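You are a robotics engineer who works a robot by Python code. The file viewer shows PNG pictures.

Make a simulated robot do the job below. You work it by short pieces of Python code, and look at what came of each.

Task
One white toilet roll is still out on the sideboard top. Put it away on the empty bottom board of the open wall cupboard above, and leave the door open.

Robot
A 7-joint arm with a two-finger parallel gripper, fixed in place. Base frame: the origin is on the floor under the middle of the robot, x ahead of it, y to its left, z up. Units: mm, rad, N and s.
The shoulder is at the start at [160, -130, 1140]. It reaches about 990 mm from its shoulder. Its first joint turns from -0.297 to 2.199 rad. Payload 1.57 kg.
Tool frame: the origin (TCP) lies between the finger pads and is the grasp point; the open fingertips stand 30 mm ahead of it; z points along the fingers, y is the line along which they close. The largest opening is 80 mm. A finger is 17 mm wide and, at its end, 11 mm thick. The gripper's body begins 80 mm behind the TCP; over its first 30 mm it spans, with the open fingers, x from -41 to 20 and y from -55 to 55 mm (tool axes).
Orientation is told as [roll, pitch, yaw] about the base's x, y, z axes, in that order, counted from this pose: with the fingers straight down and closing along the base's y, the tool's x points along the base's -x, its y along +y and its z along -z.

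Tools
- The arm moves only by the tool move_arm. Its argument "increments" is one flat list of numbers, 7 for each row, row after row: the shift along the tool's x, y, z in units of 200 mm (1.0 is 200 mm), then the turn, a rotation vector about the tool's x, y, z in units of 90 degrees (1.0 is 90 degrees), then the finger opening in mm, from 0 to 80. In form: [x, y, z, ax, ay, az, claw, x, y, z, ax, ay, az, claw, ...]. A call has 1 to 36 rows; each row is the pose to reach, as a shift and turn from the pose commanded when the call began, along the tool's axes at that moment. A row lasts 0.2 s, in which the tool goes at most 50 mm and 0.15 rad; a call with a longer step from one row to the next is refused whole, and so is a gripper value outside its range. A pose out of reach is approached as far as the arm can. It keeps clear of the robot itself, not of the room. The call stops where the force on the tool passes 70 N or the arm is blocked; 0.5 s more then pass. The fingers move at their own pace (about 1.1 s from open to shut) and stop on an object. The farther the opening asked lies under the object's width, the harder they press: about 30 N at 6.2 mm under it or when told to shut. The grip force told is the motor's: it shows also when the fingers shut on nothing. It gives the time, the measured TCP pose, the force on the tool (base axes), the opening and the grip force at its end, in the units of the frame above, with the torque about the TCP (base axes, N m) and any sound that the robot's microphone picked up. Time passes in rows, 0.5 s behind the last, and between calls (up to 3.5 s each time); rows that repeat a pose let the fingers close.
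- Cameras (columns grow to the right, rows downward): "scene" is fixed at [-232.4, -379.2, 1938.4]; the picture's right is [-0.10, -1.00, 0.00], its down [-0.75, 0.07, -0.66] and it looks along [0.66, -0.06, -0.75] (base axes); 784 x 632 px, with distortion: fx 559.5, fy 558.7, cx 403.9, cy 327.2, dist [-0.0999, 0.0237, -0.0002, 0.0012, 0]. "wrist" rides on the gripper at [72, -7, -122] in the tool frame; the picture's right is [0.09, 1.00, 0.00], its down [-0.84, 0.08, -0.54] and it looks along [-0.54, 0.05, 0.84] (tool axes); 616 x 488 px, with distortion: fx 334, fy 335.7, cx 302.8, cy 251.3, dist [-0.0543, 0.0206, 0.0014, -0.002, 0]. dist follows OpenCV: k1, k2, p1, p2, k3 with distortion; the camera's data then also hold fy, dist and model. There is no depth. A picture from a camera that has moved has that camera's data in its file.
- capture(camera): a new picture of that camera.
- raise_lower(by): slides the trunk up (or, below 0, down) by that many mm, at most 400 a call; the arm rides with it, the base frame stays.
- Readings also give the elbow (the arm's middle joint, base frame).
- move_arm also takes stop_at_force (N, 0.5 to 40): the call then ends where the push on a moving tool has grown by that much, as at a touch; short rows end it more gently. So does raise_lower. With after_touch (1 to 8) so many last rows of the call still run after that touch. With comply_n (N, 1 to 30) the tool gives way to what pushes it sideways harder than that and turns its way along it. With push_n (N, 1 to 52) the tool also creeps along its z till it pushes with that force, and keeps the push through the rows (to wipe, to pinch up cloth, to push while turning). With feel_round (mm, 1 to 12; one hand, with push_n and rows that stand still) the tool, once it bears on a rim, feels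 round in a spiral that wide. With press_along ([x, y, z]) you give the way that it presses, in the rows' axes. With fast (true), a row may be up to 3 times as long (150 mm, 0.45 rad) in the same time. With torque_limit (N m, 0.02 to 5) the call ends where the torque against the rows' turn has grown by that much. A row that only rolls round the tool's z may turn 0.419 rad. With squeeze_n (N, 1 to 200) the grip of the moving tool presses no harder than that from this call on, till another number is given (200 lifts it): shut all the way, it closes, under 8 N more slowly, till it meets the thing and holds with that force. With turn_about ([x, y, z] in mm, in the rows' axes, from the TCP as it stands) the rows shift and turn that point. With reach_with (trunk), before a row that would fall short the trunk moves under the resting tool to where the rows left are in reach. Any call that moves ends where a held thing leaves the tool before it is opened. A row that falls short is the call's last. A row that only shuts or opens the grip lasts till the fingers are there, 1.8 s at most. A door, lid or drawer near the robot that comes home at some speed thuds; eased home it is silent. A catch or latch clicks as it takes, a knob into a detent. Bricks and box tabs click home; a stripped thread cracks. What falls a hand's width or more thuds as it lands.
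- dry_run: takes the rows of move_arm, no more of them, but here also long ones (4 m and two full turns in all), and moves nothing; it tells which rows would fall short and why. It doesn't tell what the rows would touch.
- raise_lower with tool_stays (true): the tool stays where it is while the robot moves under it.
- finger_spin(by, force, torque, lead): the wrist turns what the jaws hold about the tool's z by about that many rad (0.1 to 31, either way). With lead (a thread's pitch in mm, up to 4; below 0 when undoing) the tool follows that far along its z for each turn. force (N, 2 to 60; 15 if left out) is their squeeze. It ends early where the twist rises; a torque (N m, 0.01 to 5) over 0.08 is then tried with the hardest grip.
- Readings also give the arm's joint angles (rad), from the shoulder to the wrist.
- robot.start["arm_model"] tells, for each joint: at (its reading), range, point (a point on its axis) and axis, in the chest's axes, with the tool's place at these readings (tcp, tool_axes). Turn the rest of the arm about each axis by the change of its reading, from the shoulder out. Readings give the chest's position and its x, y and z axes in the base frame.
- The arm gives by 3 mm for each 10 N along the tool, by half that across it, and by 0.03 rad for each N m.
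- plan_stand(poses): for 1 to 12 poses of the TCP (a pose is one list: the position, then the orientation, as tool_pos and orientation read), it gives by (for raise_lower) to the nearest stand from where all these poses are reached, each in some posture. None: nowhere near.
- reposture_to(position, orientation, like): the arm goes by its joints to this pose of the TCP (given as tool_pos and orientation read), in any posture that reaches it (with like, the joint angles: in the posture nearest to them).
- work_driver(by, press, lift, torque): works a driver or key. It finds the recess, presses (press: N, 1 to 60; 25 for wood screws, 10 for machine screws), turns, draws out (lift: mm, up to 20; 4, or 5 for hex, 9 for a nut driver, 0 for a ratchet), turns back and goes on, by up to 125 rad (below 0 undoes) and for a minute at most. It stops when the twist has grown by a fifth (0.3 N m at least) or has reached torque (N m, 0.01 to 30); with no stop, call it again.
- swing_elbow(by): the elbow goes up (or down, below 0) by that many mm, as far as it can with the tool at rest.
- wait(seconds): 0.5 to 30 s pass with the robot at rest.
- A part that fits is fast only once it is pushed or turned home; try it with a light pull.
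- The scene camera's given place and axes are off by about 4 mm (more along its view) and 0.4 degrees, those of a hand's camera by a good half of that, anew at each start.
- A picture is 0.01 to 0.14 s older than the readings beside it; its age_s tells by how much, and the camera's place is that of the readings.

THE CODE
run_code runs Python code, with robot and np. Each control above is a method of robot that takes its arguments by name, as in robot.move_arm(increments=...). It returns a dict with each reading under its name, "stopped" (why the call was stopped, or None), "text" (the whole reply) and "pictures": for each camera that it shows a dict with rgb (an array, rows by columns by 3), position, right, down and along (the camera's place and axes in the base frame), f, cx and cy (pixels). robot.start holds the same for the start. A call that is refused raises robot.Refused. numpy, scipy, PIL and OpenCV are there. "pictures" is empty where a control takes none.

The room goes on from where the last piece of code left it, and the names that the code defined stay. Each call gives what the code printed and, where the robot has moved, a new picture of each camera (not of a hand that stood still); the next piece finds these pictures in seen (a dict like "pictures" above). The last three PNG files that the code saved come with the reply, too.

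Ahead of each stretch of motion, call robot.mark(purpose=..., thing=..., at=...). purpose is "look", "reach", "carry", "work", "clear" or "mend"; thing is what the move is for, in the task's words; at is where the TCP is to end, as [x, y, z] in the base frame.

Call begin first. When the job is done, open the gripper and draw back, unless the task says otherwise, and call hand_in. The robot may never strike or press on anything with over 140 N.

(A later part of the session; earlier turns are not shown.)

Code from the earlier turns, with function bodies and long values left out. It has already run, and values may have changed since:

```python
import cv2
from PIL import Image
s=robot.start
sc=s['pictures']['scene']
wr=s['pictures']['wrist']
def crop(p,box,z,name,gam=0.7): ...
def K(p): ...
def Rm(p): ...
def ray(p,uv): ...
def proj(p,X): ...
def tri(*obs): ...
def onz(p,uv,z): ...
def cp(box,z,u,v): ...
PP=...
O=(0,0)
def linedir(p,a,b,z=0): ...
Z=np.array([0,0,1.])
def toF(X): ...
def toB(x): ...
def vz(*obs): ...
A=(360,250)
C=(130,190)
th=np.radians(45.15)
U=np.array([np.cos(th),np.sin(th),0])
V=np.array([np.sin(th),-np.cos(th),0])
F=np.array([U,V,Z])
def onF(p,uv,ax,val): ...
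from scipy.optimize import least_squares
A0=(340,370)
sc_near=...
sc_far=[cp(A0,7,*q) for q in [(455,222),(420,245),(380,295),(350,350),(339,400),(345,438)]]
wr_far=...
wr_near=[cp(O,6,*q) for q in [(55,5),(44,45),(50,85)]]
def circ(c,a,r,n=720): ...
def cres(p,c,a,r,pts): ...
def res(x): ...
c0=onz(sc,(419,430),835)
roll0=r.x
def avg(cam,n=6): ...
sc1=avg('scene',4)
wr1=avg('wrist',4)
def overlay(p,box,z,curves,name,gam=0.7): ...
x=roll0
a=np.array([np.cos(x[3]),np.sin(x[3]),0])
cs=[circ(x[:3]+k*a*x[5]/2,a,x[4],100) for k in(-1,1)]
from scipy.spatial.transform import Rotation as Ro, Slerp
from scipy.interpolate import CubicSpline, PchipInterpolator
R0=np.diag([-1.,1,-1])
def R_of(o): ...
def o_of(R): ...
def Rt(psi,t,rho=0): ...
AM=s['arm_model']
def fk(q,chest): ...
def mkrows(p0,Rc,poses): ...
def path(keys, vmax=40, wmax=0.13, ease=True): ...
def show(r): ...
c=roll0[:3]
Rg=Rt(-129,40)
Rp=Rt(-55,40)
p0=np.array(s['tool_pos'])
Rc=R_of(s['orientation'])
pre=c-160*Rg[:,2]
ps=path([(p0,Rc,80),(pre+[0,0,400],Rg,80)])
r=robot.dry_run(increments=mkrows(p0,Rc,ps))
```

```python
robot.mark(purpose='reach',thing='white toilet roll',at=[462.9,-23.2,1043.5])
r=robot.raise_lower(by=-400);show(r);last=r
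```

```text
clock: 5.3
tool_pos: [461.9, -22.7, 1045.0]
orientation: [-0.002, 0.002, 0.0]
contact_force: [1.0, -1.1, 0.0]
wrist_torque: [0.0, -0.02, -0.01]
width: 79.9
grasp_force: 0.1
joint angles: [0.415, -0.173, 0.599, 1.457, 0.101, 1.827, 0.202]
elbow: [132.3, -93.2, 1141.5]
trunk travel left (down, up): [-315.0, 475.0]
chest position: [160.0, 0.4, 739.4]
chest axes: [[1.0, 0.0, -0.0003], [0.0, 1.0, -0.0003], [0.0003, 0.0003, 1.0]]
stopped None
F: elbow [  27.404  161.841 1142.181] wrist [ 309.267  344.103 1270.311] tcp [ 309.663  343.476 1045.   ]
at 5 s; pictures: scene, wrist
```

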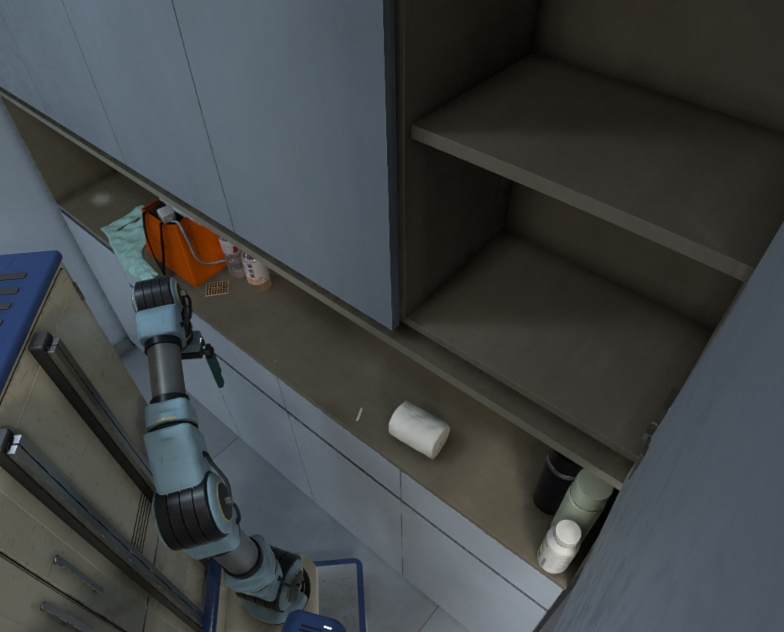

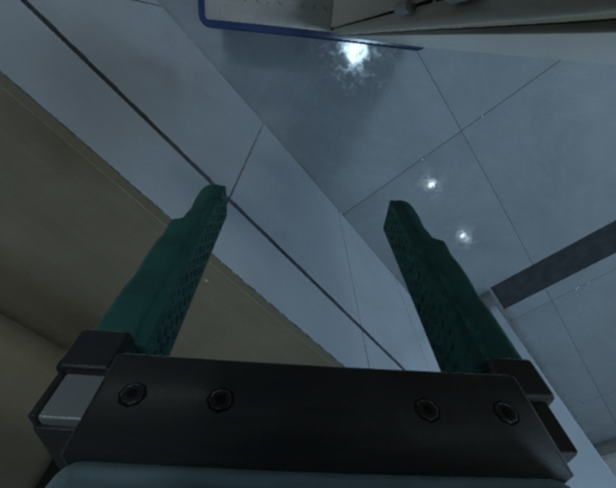

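```python
wr2=seen['wrist'];sc2=seen['scene']
print('speck',tri((sc,cp(O,2,551,722)),(wr,cp(O,2,496,347)),(wr2,(206.5,281))),tri((wr,cp(O,2,496,347)),(wr2,(206.5,281))))
print('edge',vz((wr,cp(O,2,498,311)),(wr2,(0,70))))
print('left end',onF(sc2,(57,204),2,803),onF(sc2,(0,95),1,543))
lo=np.array(AM['range'])[:,0];hi=np.array(AM['range'])[:,1]
def ik(q,chest,p,R):
    q=np.array(q,float)
    for it in range(30):
        pts,Rq=fk(q,chest);e=np.r_[(p-pts[-1])/300,Ro.from_matrix(R@Rq.T).as_rotvec()]
        if np.linalg.norm(e)<1e-4:break
        J=np.zeros((6,7))
        for i in range(7):
            d=q.copy();d[i]+=1e-5;p2,R2=fk(d,chest);J[:,i]=np.r_[(p2[-1]-pts[-1])/300,(Ro.from_matrix(R2)*Ro.from_matrix(Rq).inv()).as_rotvec()]/1e-5
        q=np.clip(q+J.T@np.linalg.solve(J@J.T+1e-4*np.eye(6),e),lo,hi)
    return q,np.linalg.norm(e)
def sim(ps,r,dz=0,q=None):
    q=r['joint angles'] if q is None else q;ch=np.array(r['chest position'])+[0,0,dz]
    for p,R,w in ps:
        q,e=ik(q,ch,p,R);pts,_=fk(q,ch)
        print(np.round(q,2),'el',toF(pts[3]).round(),'wr',toF(pts[5]).round(),'tcp',toF(p).round(),'cam',toF(p+R@[72,-7,-122]).round(),round(e,3))
    return q
p0=np.array(last['tool_pos']);Rc=R_of(last['orientation'])
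Rg=Rt(-129,40)
pre=toB([95,613,925])
ps=path([(p0,Rc,80),(toB([215,470,950]),Slerp([0,1],Ro.from_matrix([Rc,Rg]))(0.55).as_matrix(),80),(pre,Rg,80)],wmax=0.14)
sim(ps,last);print(robot.dry_run(increments=mkrows(p0,Rc,ps))['text'])
crop(wr2,(0,0,308,400),3,'a.png',0.5);crop(sc2,(0,60,160,260),5,'b.png',0.6)
```

```text
speck (array([ 671.75 , -134.172,  811.891]), [3.2, 3.4, 4.2]) (array([ 662.315, -129.215,  830.159]), [0.0, 0.0])
edge [535.189 812.86 ]
left end [1515.718  547.308  803.   ] [1495.284  543.    1219.041]
[ 0.43 -0.19  0.6   1.49  0.08  1.8   0.25] el [  26.  157. 1142.] wr [ 309.  344. 1263.] tcp [ 306.  349. 1038.] cam [ 255.  296. 1159.] 0.0
[ 0.45 -0.2   0.61  1.54  0.05  1.76  0.33] el [  25.  150. 1141.] wr [ 306.  345. 1251.] tcp [ 299.  359. 1026.] cam [ 256.  296. 1146.] 0.0
[ 0.48 -0.22  0.61  1.59  0.01  1.72  0.43] el [  25.  143. 1140.] wr [ 304.  347. 1236.] tcp [ 290.  371. 1013.] cam [ 258.  298. 1130.] 0.0
[ 0.51 -0.24  0.62  1.64 -0.04  1.68  0.53] el [  25.  138. 1139.] wr [ 302.  351. 1223.] tcp [ 281.  384. 1001.] cam [ 261.  302. 1115.] 0.0
[ 0.54 -0.24  0.63  1.68 -0.08  1.64  0.63] el [  27.  135. 1138.] wr [ 300.  357. 1209.] tcp [271. 397. 989.] cam [ 264.  308. 1099.] 0.0
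[ 0.58 -0.24  0.65  1.71 -0.13  1.61  0.74] el [  30.  134. 1138.] wr [ 299.  365. 1196.] tcp [260. 412. 979.] cam [ 267.  317. 1084.] 0.0
[ 0.62 -0.24  0.67  1.74 -0.17  1.59  0.85] el [  33.  136. 1138.] wr [ 298.  375. 1183.] tcp [249. 426. 970.] cam [ 270.  328. 1070.] 0.0
[ 0.66 -0.23  0.69  1.77 -0.22  1.57  0.97] el [  37.  140. 1139.] wr [ 297.  386. 1172.] tcp [238. 441. 962.] cam [ 272.  342. 1056.] 0.0
[ 0.7  -0.21  0.71  1.78 -0.27  1.56  1.09] el [  41.  147. 1140.] wr [ 295.  400. 1161.] tcp [225. 457. 955.] cam [ 275.  358. 1044.] 0.0
[ 0.73 -0.19  0.72  1.79 -0.33  1.56  1.21] el [  44.  158. 1141.] wr [ 294.  416. 1151.] tcp [213. 473. 949.] cam [ 276.  377. 1033.] 0.0
[ 0.77 -0.16  0.74  1.8  -0.38  1.57  1.34] el [  46.  171. 1142.] wr [ 291.  434. 1142.] tcp [200. 489. 944.] cam [ 276.  399. 1022.] 0.0
[ 0.8  -0.12  0.76  1.79 -0.44  1.57  1.47] el [  47.  186. 1143.] wr [ 287.  454. 1133.] tcp [185. 507. 940.] cam [ 274.  423. 1012.] 0.0
[ 0.83 -0.07  0.76  1.79 -0.49  1.59  1.6 ] el [  47.  205. 1144.] wr [ 282.  477. 1125.] tcp [170. 525. 935.] cam [ 270.  450. 1002.] 0.0
[ 0.85 -0.02  0.76  1.77 -0.55  1.61  1.72] el [  46.  226. 1143.] wr [ 275.  501. 1116.] tcp [154. 544. 932.] cam [264. 480. 993.] 0.0
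[ 0.87  0.03  0.75  1.75 -0.6   1.64  1.84] el [  44.  248. 1142.] wr [ 266.  528. 1109.] tcp [137. 564. 929.] cam [256. 511. 985.] 0.0
[ 0.88  0.09  0.74  1.71 -0.65  1.67  1.96] el [  40.  271. 1139.] wr [ 256.  557. 1103.] tcp [120. 584. 926.] cam [245. 545. 979.] 0.0
[ 0.88  0.14  0.71  1.68 -0.69  1.7   2.05] el [  38.  291. 1135.] wr [ 246.  582. 1099.] tcp [105. 602. 925.] cam [235. 574. 974.] 0.0
[ 0.88  0.17  0.7   1.65 -0.71  1.72  2.1 ] el [  36.  304. 1132.] wr [ 239.  598. 1097.] tcp [ 95. 613. 925.] cam [227. 592. 972.] 0.0
every row is in reach
at 5 s; pictures: scene, wrist, a.png, b.png
```

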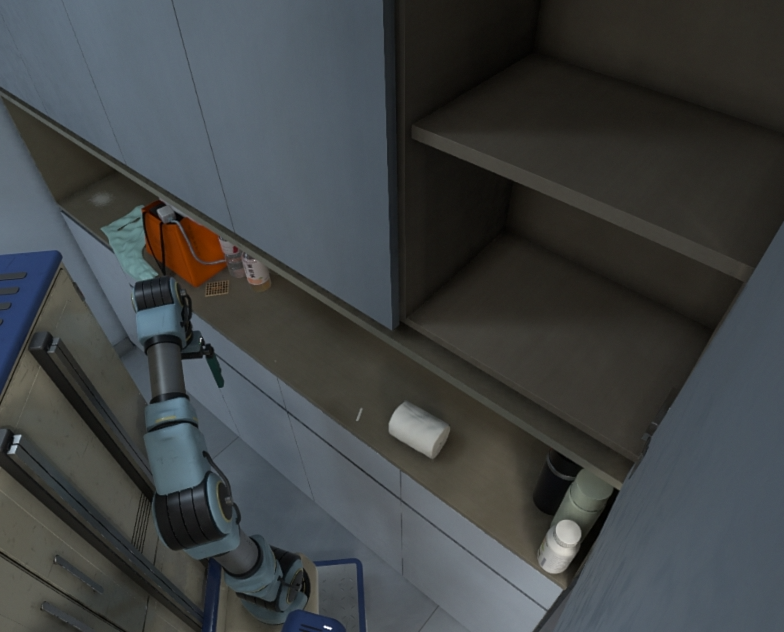

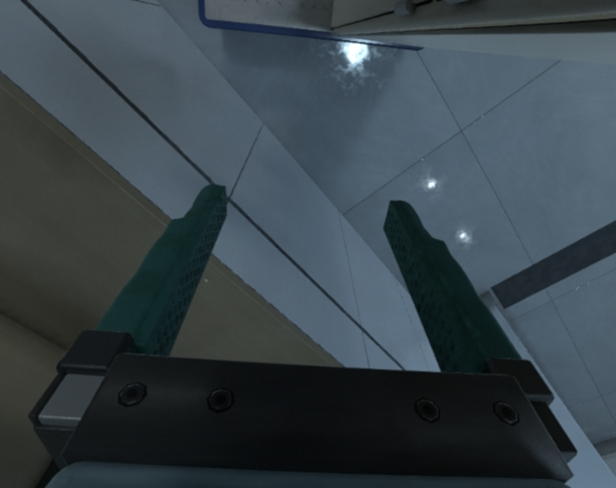

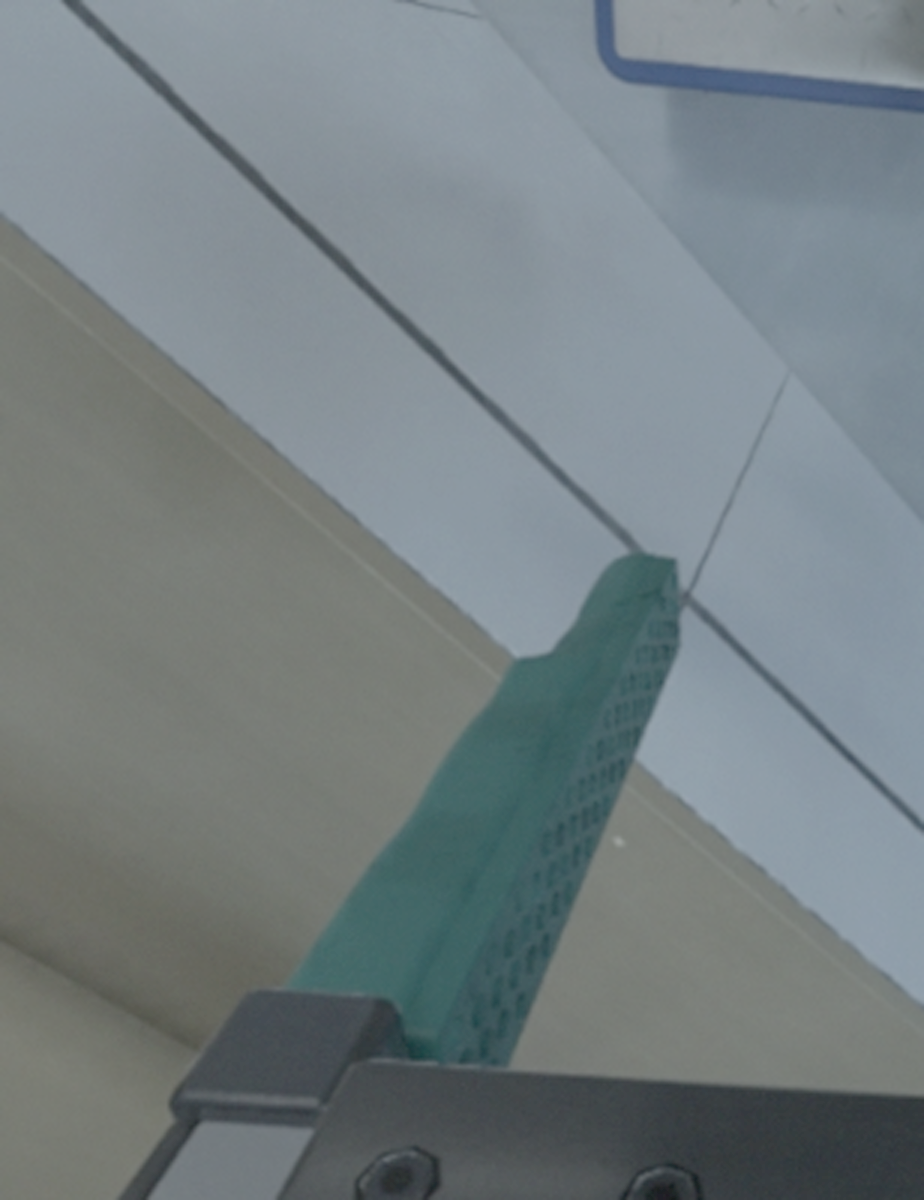

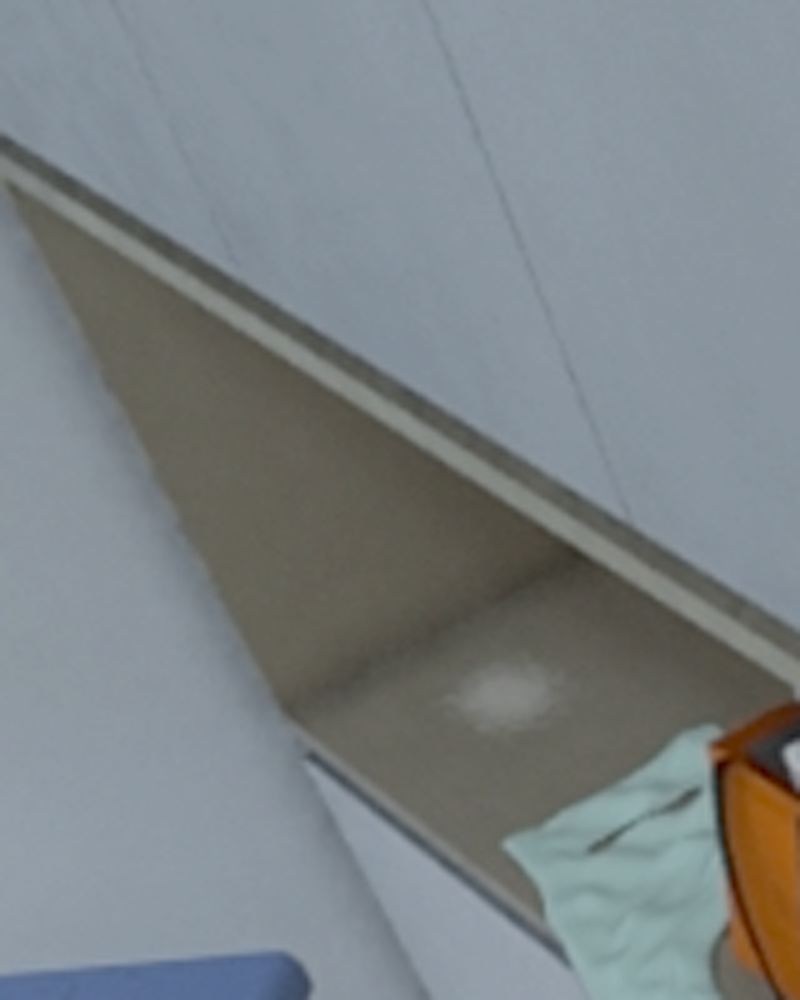

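```python
cmd=[p0.copy(),Rc.copy()]
def go(ps,**kw):
    global last
    r=robot.move_arm(increments=mkrows(cmd[0],cmd[1],ps),**kw);show(r);last=r
    print('target',ps[-1][0],o_of(ps[-1][1]))
    if r['stopped'] is None: cmd[0],cmd[1]=ps[-1][0].copy(),ps[-1][1].copy()
    else: cmd[0],cmd[1]=np.array(r['tool_pos']),R_of(r['orientation'])
    return r
pre=toB([90,613,918])
ps=path([(p0,Rc,80),(toB([215,465,940]),Slerp([0,1],Ro.from_matrix([Rc,Rg]))(0.55).as_matrix(),80),(pre,Rg,80)],wmax=0.14)
robot.mark(purpose='reach',thing='white toilet roll',at=[float(v) for v in pre])
r=go(ps)
```

```text
clock: 9.3
tool_pos: [501.2, -369.3, 916.2]
orientation: [-0.001, -0.697, -2.249]
contact_force: [0.4, -0.4, 0.8]
wrist_torque: [0.0, -0.01, 0.01]
width: 79.9
grasp_force: 0.0
joint angles: [0.862, 0.169, 0.665, 1.667, -0.709, 1.696, 2.105]
elbow: [241.6, -188.9, 1133.9]
joints allow a turn about the tool's z of: [0.873, -5.411]
trunk travel left (down, up): [-315.0, 475.0]
chest position: [160.1, 0.2, 739.5]
chest axes: [[1.0, 0.0001, -0.0004], [-0.0001, 1.0, 0.0], [0.0004, 0.0, 1.0]]
stopped None
F: elbow [  36.567  304.697 1131.844] wrist [ 235.463  600.808 1088.912] tcp [ 91.656 615.779 916.2  ]
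target [ 498.063 -368.514  918.   ] [ 0.    -0.698 -2.251]
at 9 s; pictures: scene, wrist
```

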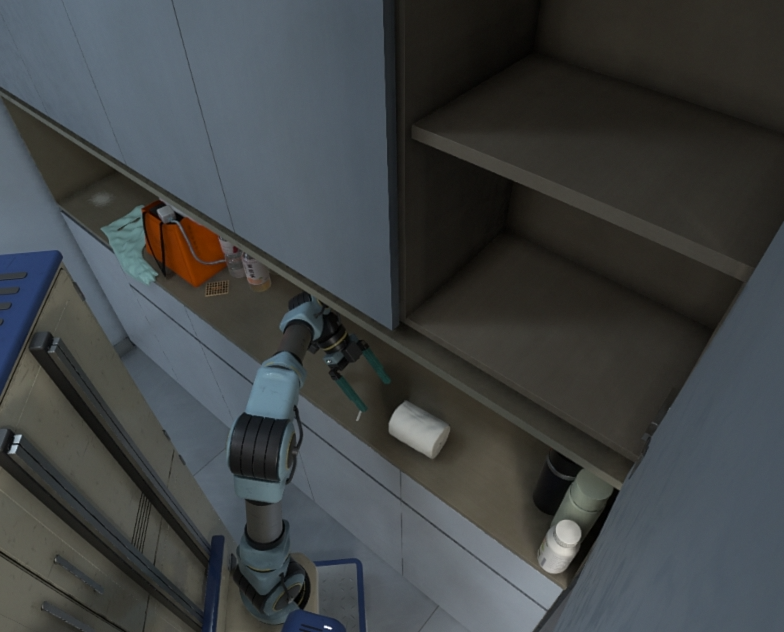

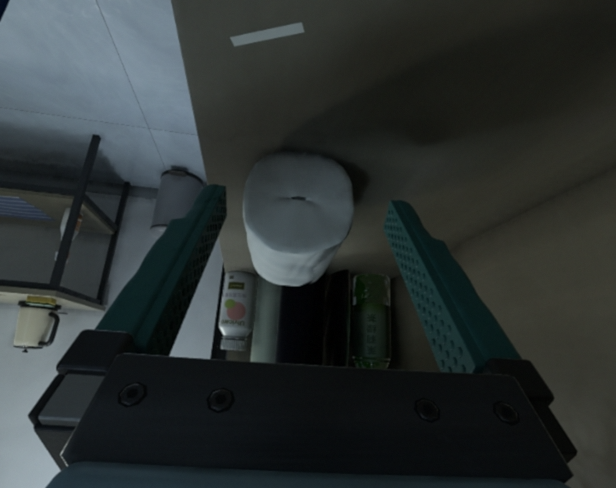

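```python
wr3=avg('wrist',4);sc3=seen['scene']
crop(wr3,(220,130,380,300),7,'a.png',0.55)
crop(wr3,(210,0,330,70),8,'b.png',0.6)
crop(sc3,(310,330,470,470),7,'c.png',0.6)
print(toF(wr3['position']))
```

```text
[224.575 595.125 961.4  ]
at 9 s; pictures: a.png, b.png, c.png
```

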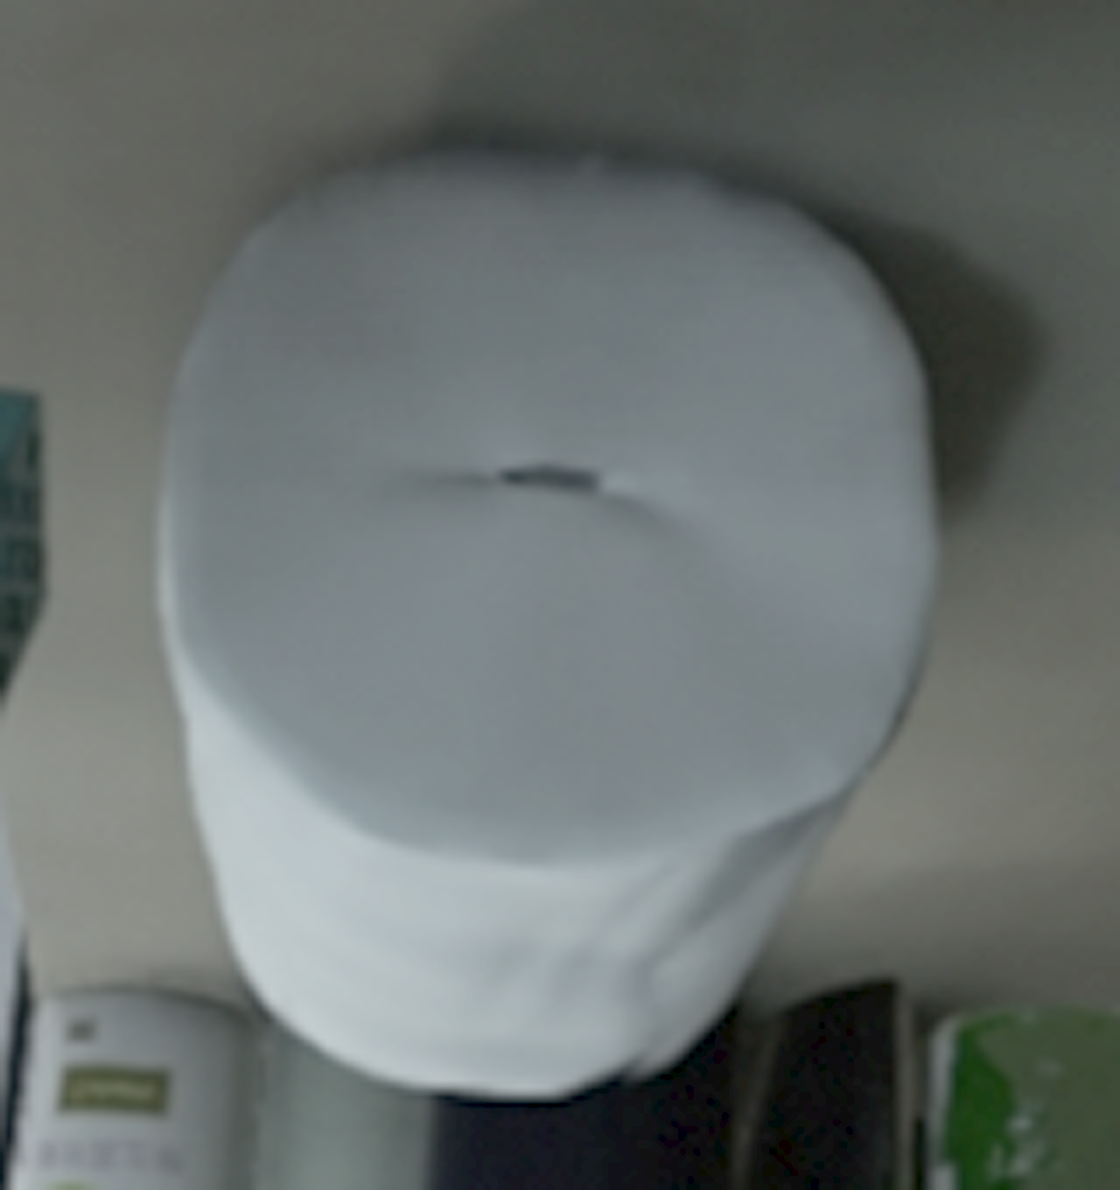

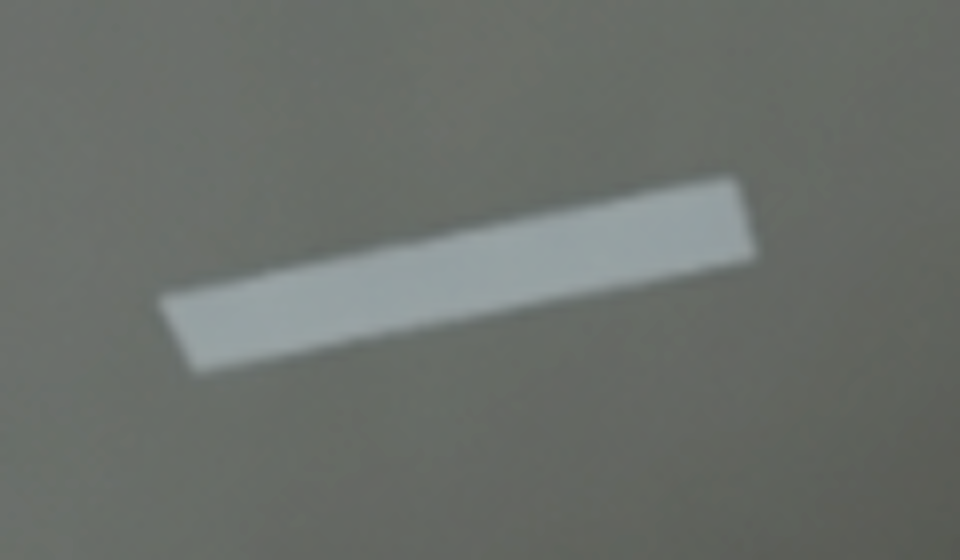

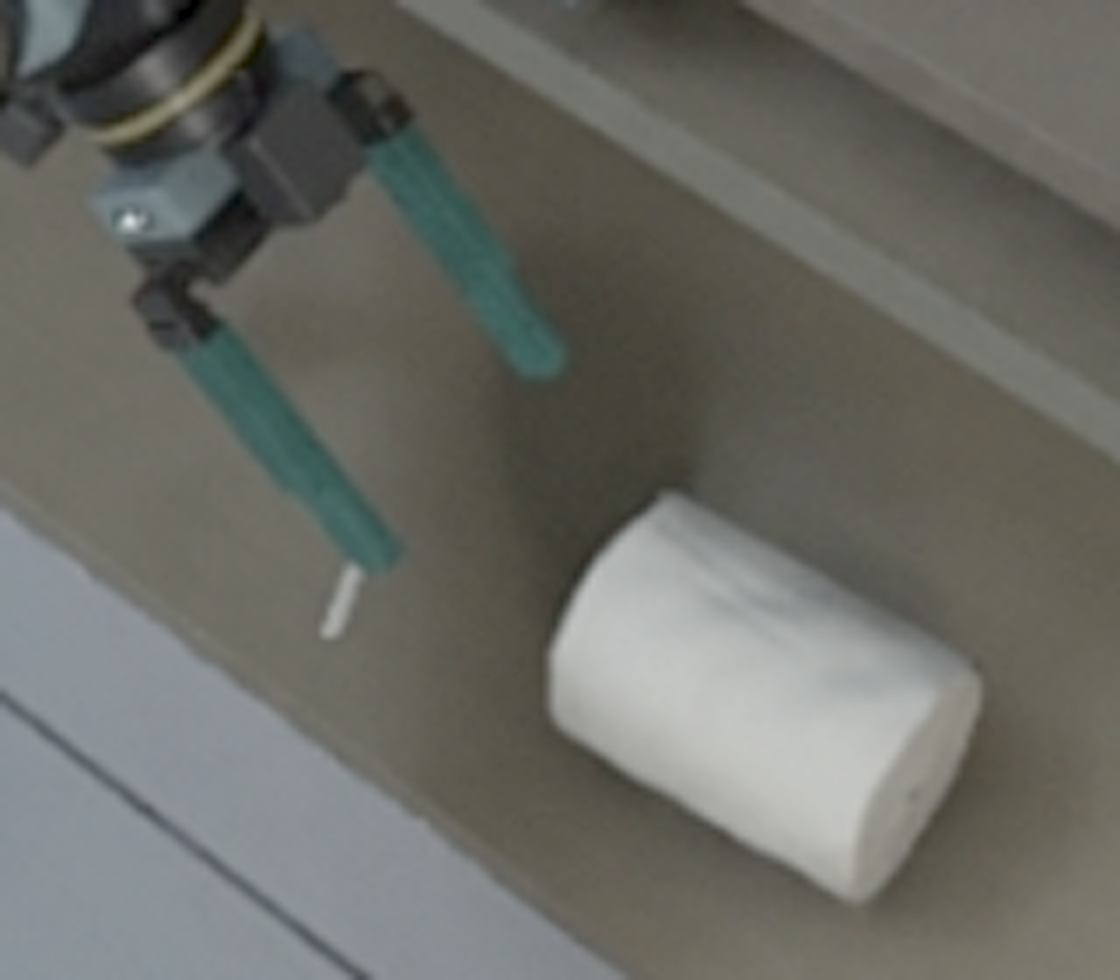

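```python
B3=(220,130);S3=(210,0)
e1=[(sc,cp(A0,7,152,266)),(wr,cp(O,6,873,540)),(wr3,cp(S3,8,747,217))]
e2=[(sc,cp(A0,7,119,356)),(wr,cp(O,6,894,429)),(wr3,cp(S3,8,177,336))]
for e in(e1,e2):
    for sub in (e,e[1:],e[::2]):
        X,er=tri(*sub);print(toF(X),er)
X,er=tri((wr1,cp(O,10,885,555)),(wr3,cp(B3,7,550,477)));print('slit',X,toF(X),er);slit=X
face=[(470,152),(380,162),(310,192),(250,235),(210,295),(178,375),(165,460),(160,560),(168,630),(230,718),(300,785),(380,838),(460,860),(550,866),(650,852),(740,830),(840,795),(890,735),(925,640),(937,550),(932,470),(926,380),(900,315),(855,250),(790,205),(700,175),(600,165)]
sil=[(188,740),(197,815),(218,890),(240,975),(280,1022),(340,1063),(420,1090),(490,1097),(560,1098),(640,1075),(700,1040),(745,990),(790,895),(830,825)]
ya=np.radians(51);ax=np.array([np.cos(ya),np.sin(ya),0]);sd=np.array([np.sin(ya),-np.cos(ya),0])
def onpl(p,uv,n,X0):
    o,d=ray(p,uv);return o+d*((X0-o)@n)/(d@n)
Q=np.array([onpl(wr3,cp(B3,7,*q),ax,slit) for q in face]);Q2=np.c_[(Q-slit)@sd,Q[:,2]]
Qf=np.array([onpl(wr3,cp(B3,7,*q),ax,slit-112*ax) for q in sil]);Qf2=np.c_[(Qf-slit)@sd,Qf[:,2]]
print(Q2.round(1).tolist());print(Qf2.round(1).tolist())
for a in range(-90,91,10):
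    d=Q2@[np.cos(np.radians(a)),np.sin(np.radians(a))];print(a,round(np.ptp(d),1))
```

```text
[109.711 605.282 812.531] [0.9, 3.0, 2.2]
[110.847 604.474 814.351] [2.5, 2.5]
[108.602 606.091 813.566] [0.5, 0.5]
[ 93.778 571.387 812.801] [0.8, 2.7, 2.0]
[ 93.919 570.995 812.773] [2.4, 2.4]
[ 93.014 572.304 813.811] [0.5, 0.5]
slit [ 448.919 -428.701  854.534] [ 12.672 620.606 854.534] [2.0, 2.0]
[[-9.1, 818.7], [-18.4, 820.9], [-25.4, 825.3], [-31.0, 831.0], [-34.3, 838.4], [-36.5, 847.8], [-36.7, 857.3], [-36.0, 868.2], [-34.4, 875.4], [-27.4, 884.0], [-20.1, 890.2], [-12.0, 894.8], [-4.3, 896.4], [4.3, 896.3], [13.8, 894.1], [22.4, 891.2], [32.1, 886.8], [36.9, 880.2], [40.2, 869.8], [41.3, 859.9], [40.7, 851.0], [39.9, 840.7], [37.1, 833.4], [32.2, 826.2], [25.1, 821.5], [15.4, 818.8], [4.7, 818.8]]
[[-45.6, 847.3], [-43.0, 858.6], [-38.8, 869.5], [-34.4, 881.7], [-28.1, 888.1], [-19.1, 893.3], [-7.6, 896.3], [2.3, 896.6], [12.2, 896.0], [23.4, 891.8], [31.7, 886.1], [37.9, 878.3], [43.9, 863.6], [49.5, 852.4]]
-90 77.7
-80 79.7
-70 81.6
-60 82.1
-50 82.6
-40 82.8
-30 82.9
-20 81.7
-10 79.5
0 78.1
10 79.4
20 81.2
30 83.4
40 84.2
50 84.0
60 82.3
70 80.0
80 78.7
90 77.7
at 9 s; pictures: none, as the robot has not moved
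```

```python
from scipy.ndimage import map_coordinates, gaussian_filter1d
sc3=avg('scene',4)
def edge(p,uv,n,L=4):
    g=p['rgb'].astype(float).mean(2);t=np.arange(-L,L+.01,0.1);n=np.array(n)/np.linalg.norm(n);m=np.array([-n[1],n[0]])
    pr=np.mean([map_coordinates(g,[uv[1]+t*n[1]+k*m[1],uv[0]+t*n[0]+k*m[0]],order=3,mode='nearest') for k in(-1,0,1)],0)
    d=np.abs(gaussian_filter1d(pr,4,order=1));return np.array(uv)+t[np.argmax(d)]*n
c1=slit+2.3*sd;c1[2]=857
for p,nm in((sc3,'scene'),(wr1,'wrist0')):
    o=p['position'];w=c1-o;w-=ax*(w@ax);w/=np.linalg.norm(w);n=np.cross(w,ax);n*=np.sign(n@sd)
    print(nm,np.degrees(np.arcsin(n[2])))
    for l in range(8,110,10):
        out=[]
        for sg in(-1,1):
            X=c1-l*ax+sg*41.5*n;uv=proj(p,X)[0];tg=proj(p,X+ax)[0]-uv
            if uv.min()<3: out.append(np.nan);continue
            e=edge(p,uv,[-tg[1],tg[0]]);Y=onpl(p,e,w,c1);out.append((Y-c1)@n)
        print(l,np.round(out,1),'w',round(out[1]-out[0],1),'mid',round(np.mean(out),1))
Rn=R_of(last['orientation']);pn=np.array(last['tool_pos'])
def fing(pn,Rn,w=80):
    cs=[]
    for sg in(-1,1):
        for x in(-8.5,8.5): cs.append(pn+np.array([[x,sg*w/2,z] for z in np.linspace(-60,30,46)])@Rn.T)
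        cs.append(pn+np.array([[x,sg*w/2,30] for x in np.linspace(-8.5,8.5,12)])@Rn.T)
    return cs
overlay(wr1,(130,170,260,310),8,fing(np.array(s['tool_pos']),R_of(s['orientation'])),'a.png',0.55)
overlay(wr1,(360,180,490,320),8,fing(np.array(s['tool_pos']),R_of(s['orientation'])),'b.png',0.55)
overlay(sc3,(320,335,410,425),11,fing(pn,Rn),'c.png',0.6)
```

```text
scene 27.499789138179423
8 [-44.6  39.2] w 83.9 mid -2.7
18 [-45.1  39. ] w 84.1 mid -3.0
28 [-45.7  38.8] w 84.5 mid -3.5
38 [-46.4  38.4] w 84.7 mid -4.0
48 [-45.7  38.6] w 84.3 mid -3.6
58 [-46.1  38.6] w 84.7 mid -3.8
68 [-46.1  37.9] w 84.1 mid -4.1
78 [-46.5  38.2] w 84.7 mid -4.2
88 [-45.9  38. ] w 83.8 mid -4.0
98 [-45.4  38. ] w 83.4 mid -3.7
108 [-46.3  37.1] w 83.4 mid -4.6
wrist0 22.93348727182537
8 [-46.9  36.4] w 83.3 mid -5.2
18 [-47.3  37. ] w 84.3 mid -5.1
28 [-47.6  36.9] w 84.4 mid -5.4
38 [-47.6  36.3] w 83.9 mid -5.6
48 [-47.3  36. ] w 83.3 mid -5.7
58 [-47.5  35.5] w 83.0 mid -6.0
68 [-47.4  36.1] w 83.5 mid -5.7
78 [-47.6  35.9] w 83.5 mid -5.8
88 [ nan 35.8] w nan mid nan
98 [ nan 35.3] w nan mid nan
108 [nan 39.] w nan mid nan
at 9 s; pictures: a.png, b.png, c.png
```

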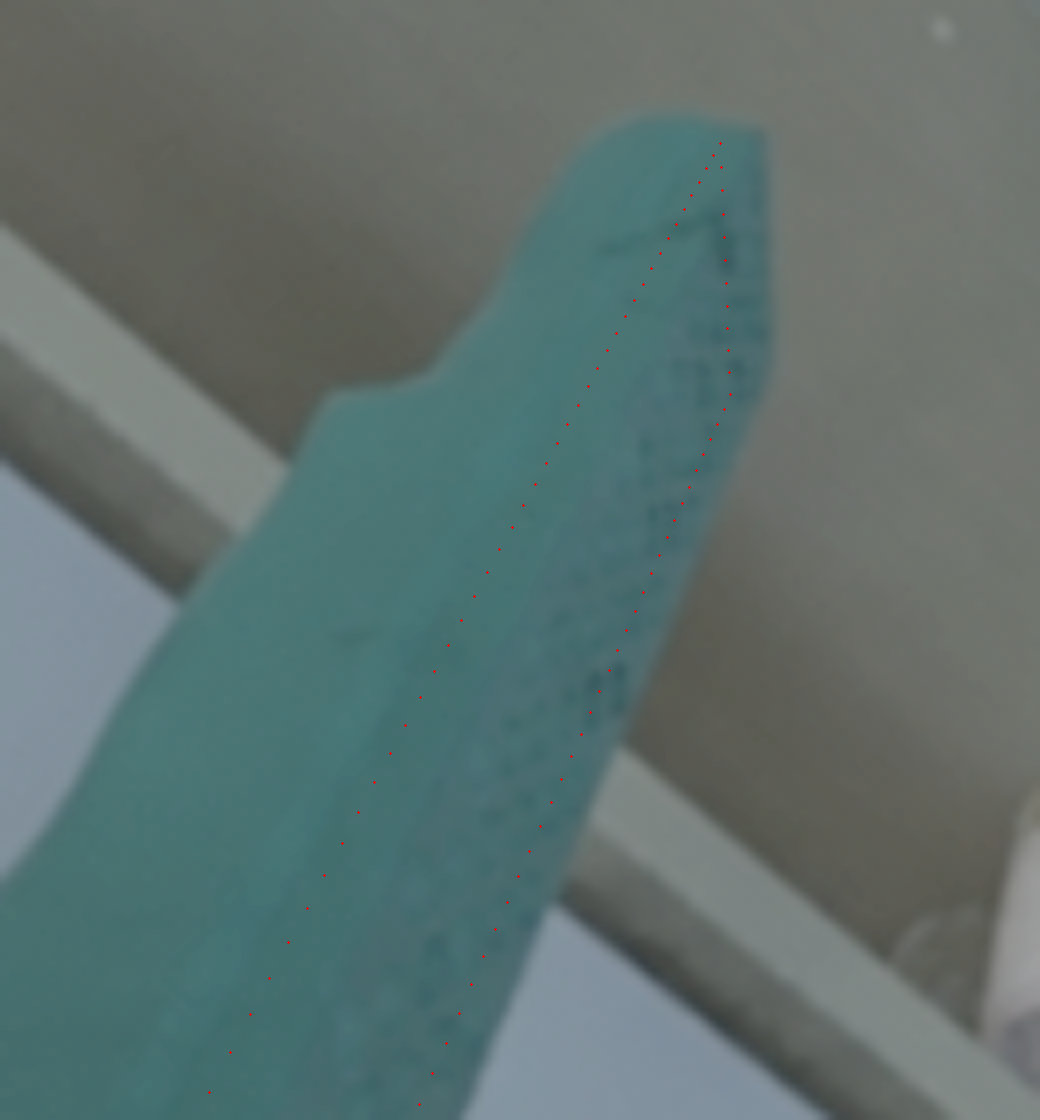

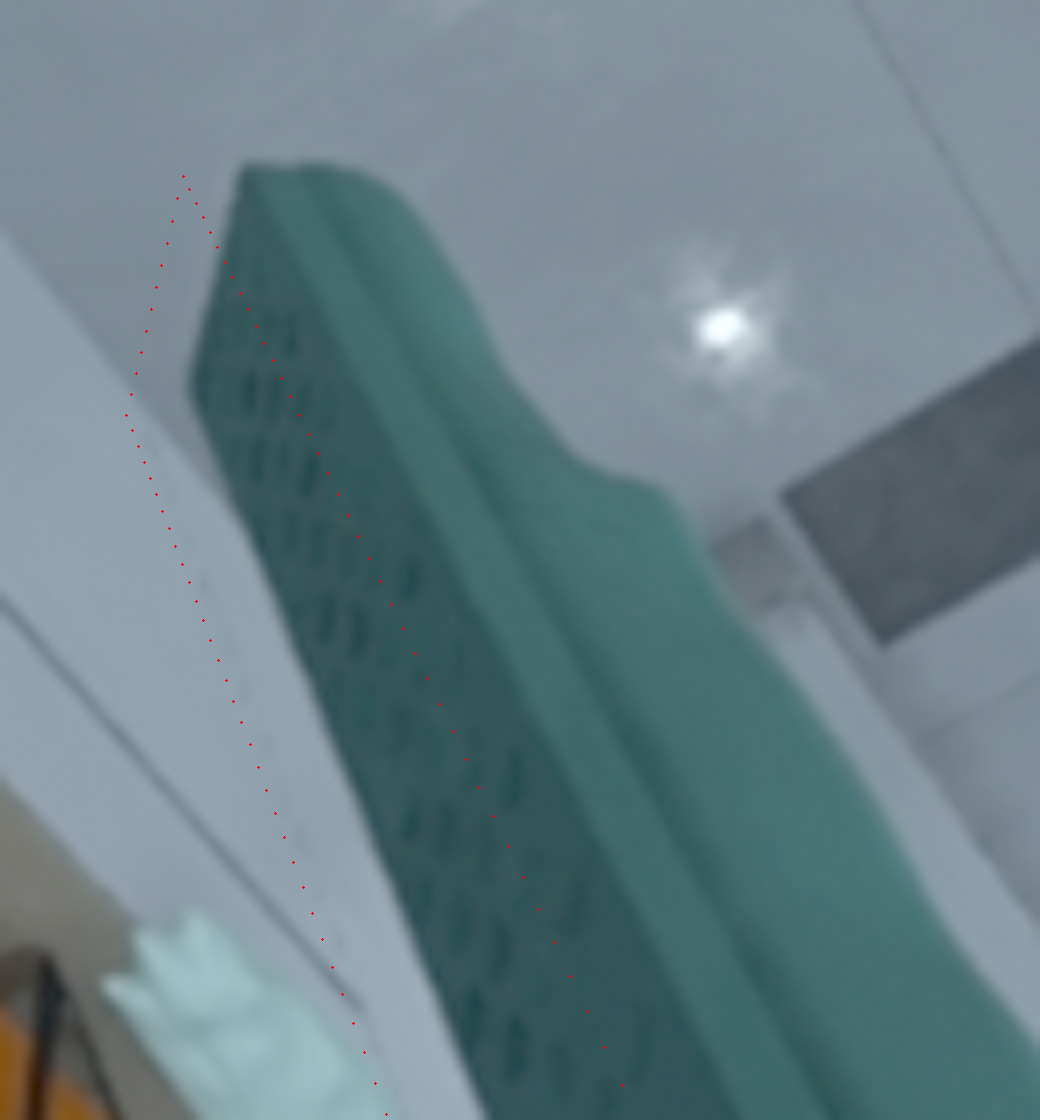

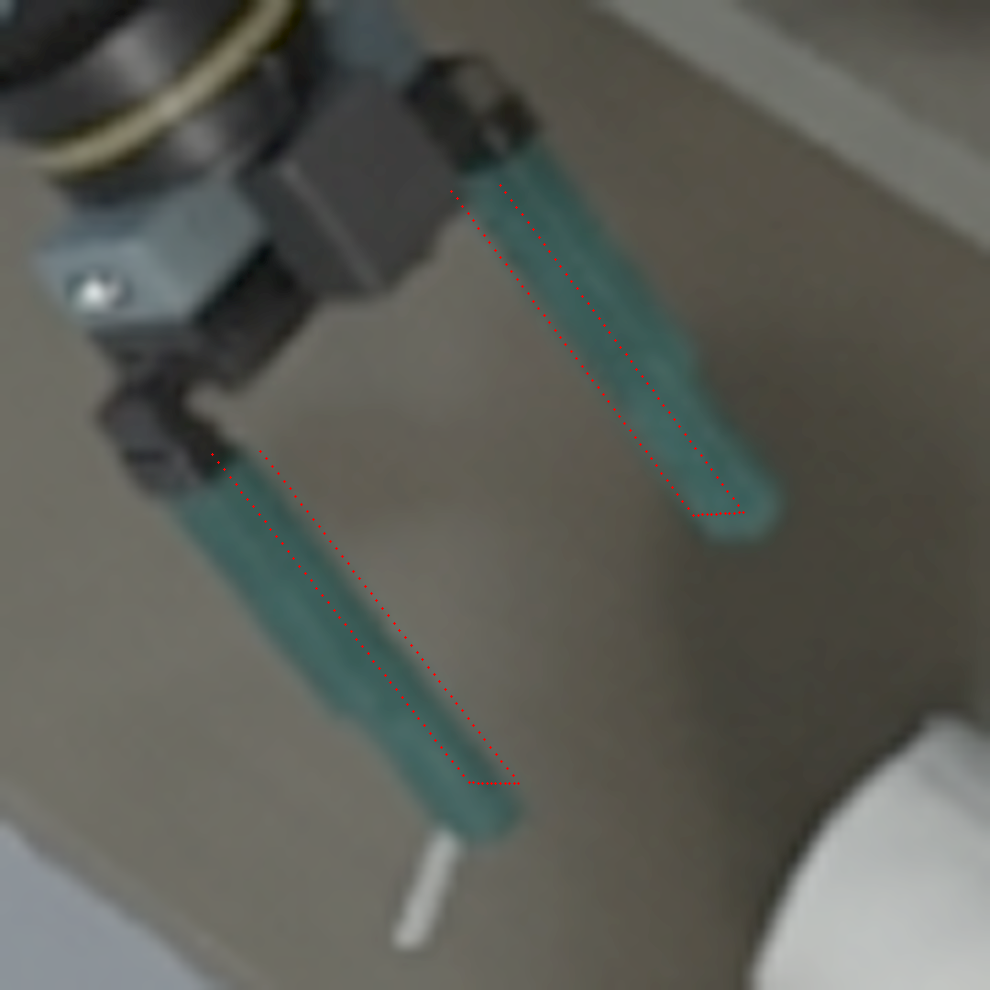

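```python
def corr(p,e):
    q=dict(p);M=Rm(p);q['position']=np.array(p['position'])+M.T@e[:3]
    M2=Ro.from_rotvec(e[3:6]).as_matrix()@M;q['right'],q['down'],q['along']=M2;return q
FL=(130,170);FR=(360,180)
ps0=np.array(s['tool_pos']);Rs0=R_of(s['orientation'])
tracks=[e1,e2,[(wr,cp(O,10,885,555)),(wr3,cp(B3,7,550,477))],[(sc,cp(O,2,551,722)),(wr,cp(FL,8,941,29)),(wr2,cp(O,3,619,841))]]+[[(sc,a),(wr,b)] for a,b in PP[:5]]+[[(sc,PP[8][0]),(wr,PP[8][1]),(wr2,cp(O,3,686,598))],[(sc,PP[10][0]),(wr,PP[10][1]),(wr2,cp(O,3,790,372))]]
X0=np.array([tri(*t)[0] for t in tracks])
ontop=[0,1,3,4,5,6,7]
def bres(x):
    ew=x[:6];es=x[6:12];hw,zt,xw,ztop=x[12:16];X=x[16:].reshape(-1,3)
    out=list(ew/[1.7,1.7,2.5,.003,.003,.003])+list(es/[3,3,5,.005,.005,.005])+[(hw-40)/.3,(zt-30)/1.5,(xw-8.5)/.5]
    for t,P in zip(tracks,X):
        for p,uv in t:
            out+=list((proj(corr(p,es if p is sc else ew),P)[0]-uv)/(0.5 if p is sc else 0.9))
    out+=[(X[i,2]-ztop)/1. for i in ontop]
    w=corr(wr,ew)
    for sg,uv in((-1,cp(FL,8,767,127)),(1,cp(FR,8,243,163))):
        out+=list((proj(w,ps0+Rs0@[xw,sg*hw,zt])[0]-uv)/0.6)
    for sg,uv in((-1,cp(FL,8,466,1119)),(-1,cp(FL,8,700,565)),(1,cp(FR,8,487,1119)),(1,cp(FR,8,280,600)))):
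        Y=onpl(w,uv,Rs0[:,0],ps0-xw*Rs0[:,0]);out.append(((Y-ps0)@Rs0[:,1]-sg*hw)/0.4)
    sq=corr(sc,es)
    for sg,uv in((-1,cp((320,335),11,487,832)),(1,cp((320,335),11,750,530))):
        out+=list((proj(sq,pn+Rn@[0,sg*(hw+4),zt])[0]-uv)/1.2)
    return np.array(out)
x0=np.r_[np.zeros(12),40,30,8.5,812,X0.ravel()]
b=least_squares(bres,x0,x_scale='jac')
ew,es=b.x[:6],b.x[6:12]
print(ew[:3],np.degrees(ew[3:]),es[:3],np.degrees(es[3:]),b.x[12:16],np.sqrt(np.mean(b.fun**2)));print(b.fun.round(1))
slit=b.x[16:].reshape(-1,3)[2];print(slit,toF(slit))
w3=corr(wr3,ew)
Q=np.array([onpl(w3,cp(B3,7,*q),ax,slit) for q in face]);Q2=np.c_[(Q-slit)@sd,Q[:,2]]
print(Q2.round(1).tolist())
for a in range(-8,9,2):
    d=Q2@[np.cos(np.radians(a)),np.sin(np.radians(a))];print(a,round(np.ptp(d),1))
c1=slit+sd*(Q2[:,0].max()+Q2[:,0].min())/2;c1[2]=(Q2[:,1].max()+Q2[:,1].min())/2
print('face centre',c1,'in tool',Rn.T@(c1-pn))
for p,nm in((corr(sc3,es),'scene'),(corr(wr1,ew),'wrist0')):
    o=p['position'];w=c1-o;w-=ax*(w@ax);w/=np.linalg.norm(w);n=np.cross(w,ax);n*=np.sign(n@sd)
    for l in range(8,110,20):
        out=[]
        for sg in(-1,1):
            X=c1-l*ax+sg*41.5*n;uv=proj(p,X)[0];tg=proj(p,X+ax)[0]-uv
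            if uv.min()<3: out.append(np.nan);continue
            e=edge(p,uv,[-tg[1],tg[0]]);Y=onpl(p,e,w,c1);out.append((Y-c1)@n)
        print(nm,l,np.round(out,1),'w',round(out[1]-out[0],1),'mid',round(np.mean(out),1))
```

```text
Traceback (most recent call last):
  File "code14", line 20
    for sg,uv in((-1,cp(FL,8,466,1119)),(-1,cp(FL,8,700,565)),(1,cp(FR,8,487,1119)),(1,cp(FR,8,280,600)))):
                                                                                                         ^
SyntaxError: unmatched ')'
at 9 s; pictures: none, as the robot has not moved
```

```python
def corr(p,e):
    q=dict(p);M=Rm(p);q['position']=np.array(p['position'])+M.T@e[:3]
    M2=Ro.from_rotvec(e[3:6]).as_matrix()@M;q['right'],q['down'],q['along']=M2;return q
FL=(130,170);FR=(360,180)
ps0=np.array(s['tool_pos']);Rs0=R_of(s['orientation'])
tracks=[e1,e2,[(wr,cp(O,10,885,555)),(wr3,cp(B3,7,550,477))],[(sc,cp(O,2,551,722)),(wr,cp(FL,8,941,29)),(wr2,cp(O,3,619,841))]]+[[(sc,a),(wr,b)] for a,b in PP[:5]]+[[(sc,PP[8][0]),(wr,PP[8][1]),(wr2,cp(O,3,686,598))],[(sc,PP[10][0]),(wr,PP[10][1]),(wr2,cp(O,3,790,372))]]
X0=np.array([tri(*t)[0] for t in tracks])
ontop=[0,1,3,4,5,6,7]
def bres(x):
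    ew=x[:6];es=x[6:12];hw,zt,xw,ztop=x[12:16];X=x[16:].reshape(-1,3)
    out=list(ew/[1.7,1.7,2.5,.003,.003,.003])+list(es/[3,3,5,.005,.005,.005])+[(hw-40)/.3,(zt-30)/1.5,(xw-8.5)/.5]
    for t,P in zip(tracks,X):
        for p,uv in t:
            out+=list((proj(corr(p,es if p is sc else ew),P)[0]-uv)/(0.5 if p is sc else 0.9))
    out+=[(X[i,2]-ztop)/1. for i in ontop]
    w=corr(wr,ew)
    for sg,uv in [(-1,cp(FL,8,767,127)),(1,cp(FR,8,243,163))]:
        out+=list((proj(w,ps0+Rs0@[xw,sg*hw,zt])[0]-uv)/0.6)
    for sg,uv in [(-1,cp(FL,8,466,1119)),(-1,cp(FL,8,700,565)),(1,cp(FR,8,487,1119)),(1,cp(FR,8,280,600))]:
        Y=onpl(w,uv,Rs0[:,0],ps0-xw*Rs0[:,0]);out.append(((Y-ps0)@Rs0[:,1]-sg*hw)/0.4)
    sq=corr(sc,es)
    for sg,uv in [(-1,cp((320,335),11,487,832)),(1,cp((320,335),11,750,530))]:
        out+=list((proj(sq,pn+Rn@[0,sg*(hw+4),zt])[0]-uv)/1.2)
    return np.array(out)
x0=np.r_[np.zeros(12),40,30,8.5,812,X0.ravel()]
b=least_squares(bres,x0,x_scale='jac')
ew,es=b.x[:6],b.x[6:12]
print(ew[:3],np.degrees(ew[3:]),es[:3],np.degrees(es[3:]),b.x[12:16],np.sqrt(np.mean(b.fun**2)));print(b.fun.round(1))
slit=b.x[16:].reshape(-1,3)[2];print(slit,toF(slit))
w3=corr(wr3,ew)
Q=np.array([onpl(w3,cp(B3,7,*q),ax,slit) for q in face]);Q2=np.c_[(Q-slit)@sd,Q[:,2]]
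print(Q2.round(1).tolist())
for a in range(-8,9,2):
    d=Q2@[np.cos(np.radians(a)),np.sin(np.radians(a))];print(a,round(np.ptp(d),1))
c1=slit+sd*(Q2[:,0].max()+Q2[:,0].min())/2;c1[2]=(Q2[:,1].max()+Q2[:,1].min())/2
print('face centre',c1,'in tool',Rn.T@(c1-pn))
for p,nm in [(corr(sc3,es),'scene'),(corr(wr1,ew),'wrist0')]:
    o=p['position'];w=c1-o;w-=ax*(w@ax);w/=np.linalg.norm(w);n=np.cross(w,ax);n*=np.sign(n@sd)
    for l in range(8,110,20):
        out=[]
        for sg in(-1,1):
            X=c1-l*ax+sg*41.5*n;uv=proj(p,X)[0];tg=proj(p,X+ax)[0]-uv
            if uv.min()<3: out.append(np.nan);continue
            e=edge(p,uv,[-tg[1],tg[0]]);Y=onpl(p,e,w,c1);out.append((Y-c1)@n)
        print(nm,l,np.round(out,1),'w',round(out[1]-out[0],1),'mid',round(np.mean(out),1))
```

```text
[-3.16   0.71   1.693] [ 0.079  0.092 -0.074] [-1.561 -0.57   3.348] [-0.203  0.129  0.169] [ 40.097  29.987   8.126 821.907] 0.43473978467464375
[-1.9  0.4  0.7  0.5  0.5 -0.4 -0.5 -0.2  0.7 -0.7  0.5  0.6  0.3 -0.
 -0.7 -0.7  0.4 -0.5 -0.2  0.2  0.  -0.1 -0.  -0.4  0.6 -0.1  0.1  0.6
 -0.5  0.2  0.2  0.2 -0.2 -0.   0.2  0.2 -0.4 -0.1  0.  -0.1  0.1  0.2
  0.3  0.3  0.4 -0.  -0.1  0.  -0.2  0.   0.5 -0.1  0.7 -0.1  0.1 -0.2
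  0.1 -0.2 -0.2 -0.9  0.4  0.4 -0.5  0.3 -0.3  0.1  0.1  0.5 -0.6  0.1
 -0.3  0.1 -0.   0.1 -0.   0.1  0.2  0.2  0.3 -0.4 -0.1  0.6 -0.1  1.
  0.9 -0.7 -0.1 -0.3]
[ 448.631 -426.684  858.127] [ 13.899 618.98  858.127]
[[-10.8, 821.8], [-20.0, 823.9], [-26.8, 828.2], [-32.4, 833.8], [-35.6, 841.1], [-37.8, 850.3], [-38.0, 859.7], [-37.3, 870.3], [-35.7, 877.5], [-28.9, 885.9], [-21.6, 892.0], [-13.7, 896.6], [-6.1, 898.1], [2.4, 898.0], [11.7, 895.9], [20.2, 893.0], [29.6, 888.7], [34.4, 882.2], [37.7, 872.0], [38.7, 862.3], [38.1, 853.6], [37.4, 843.5], [34.6, 836.3], [29.8, 829.2], [22.8, 824.6], [13.2, 822.0], [2.8, 821.9]]
-8 77.7
-6 77.1
-4 76.4
-2 76.6
0 76.7
2 76.9
4 77.2
6 77.4
8 77.7
face centre [ 448.915 -426.914  859.934] in tool [-23.435  -4.475  93.004]
scene 8 [-40.2  43.5] w 83.7 mid 1.7
scene 28 [-41.1  43.1] w 84.1 mid 1.0
scene 48 [-40.6  43.3] w 83.9 mid 1.3
scene 68 [-41.3  42.6] w 83.9 mid 0.7
scene 88 [-40.4  42.8] w 83.2 mid 1.2
scene 108 [-41.1  40.8] w 81.9 mid -0.1
wrist0 8 [-41.3  41.3] w 82.6 mid -0.0
wrist0 28 [-42.4  41.7] w 84.1 mid -0.4
wrist0 48 [-42.1  40.7] w 82.8 mid -0.7
wrist0 68 [-42.8  40.8] w 83.5 mid -1.0
wrist0 88 [ nan 40.4] w nan mid nan
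wrist0 108 [ nan 35.5] w nan mid nan
at 9 s; pictures: none, as the robot has not moved
```

```python
ya=np.radians(50.6);ax=np.array([np.cos(ya),np.sin(ya),0]);sd=np.array([np.sin(ya),-np.cos(ya),0])
G=c1-51*ax;G[2]=862
Rg=Rt(50.6-180,44)
pre2=G-80*Rg[:,2]
print(toF(G),toF(pre2))
cmd[0]=cmd[0]+np.array([1.5,-0.6,-1.6])
ps=path([(cmd[0],cmd[1],80),((cmd[0]+pre2)/2+[0,0,8],Rt(-129.2,42),80),(pre2,Rg,80)],vmax=25)
for p,R,w in ps: 
    tip=p+R@[8.5,0,30];print(((tip-c1)@ax).round(1),((tip-c1)@sd).round(1),tip[2].round(1))
robot.mark(purpose='reach',thing='white toilet roll',at=[float(v) for v in pre2])
r=go(ps)
```

```text
[-36.834 624.187 862.   ] [ 18.488 618.909 919.547]
54.1 2.2 892.3
38.1 1.7 896.9
16.6 0.9 897.7
0.2 0.4 895.2
-10.2 -0.0 892.1
clock: 10.8
tool_pos: [451.2, -422.8, 916.5]
orientation: [0.0, -0.765, -2.259]
contact_force: [1.2, 0.0, -0.5]
wrist_torque: [-0.03, 0.01, 0.01]
width: 79.9
grasp_force: 0.0
joint angles: [0.955, 0.098, 0.585, 1.761, -0.77, 1.592, 1.995]
elbow: [219.9, -174.0, 1139.2]
joints allow a turn about the tool's z of: [0.873, -5.061]
trunk travel left (down, up): [-315.0, 475.0]
chest position: [160.1, 0.2, 739.5]
chest axes: [[1.0, 0.0, -0.0004], [0.0, 1.0, 0.0], [0.0004, 0.0, 1.0]]
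stopped None
F: elbow [  29.237  279.506 1137.628] wrist [ 173.662  603.302 1079.476] tcp [ 18.464 618.062 916.5  ]
target [ 451.817 -423.38   919.547] [ 0.    -0.768 -2.258]
at 11 s; pictures: scene, wrist
```

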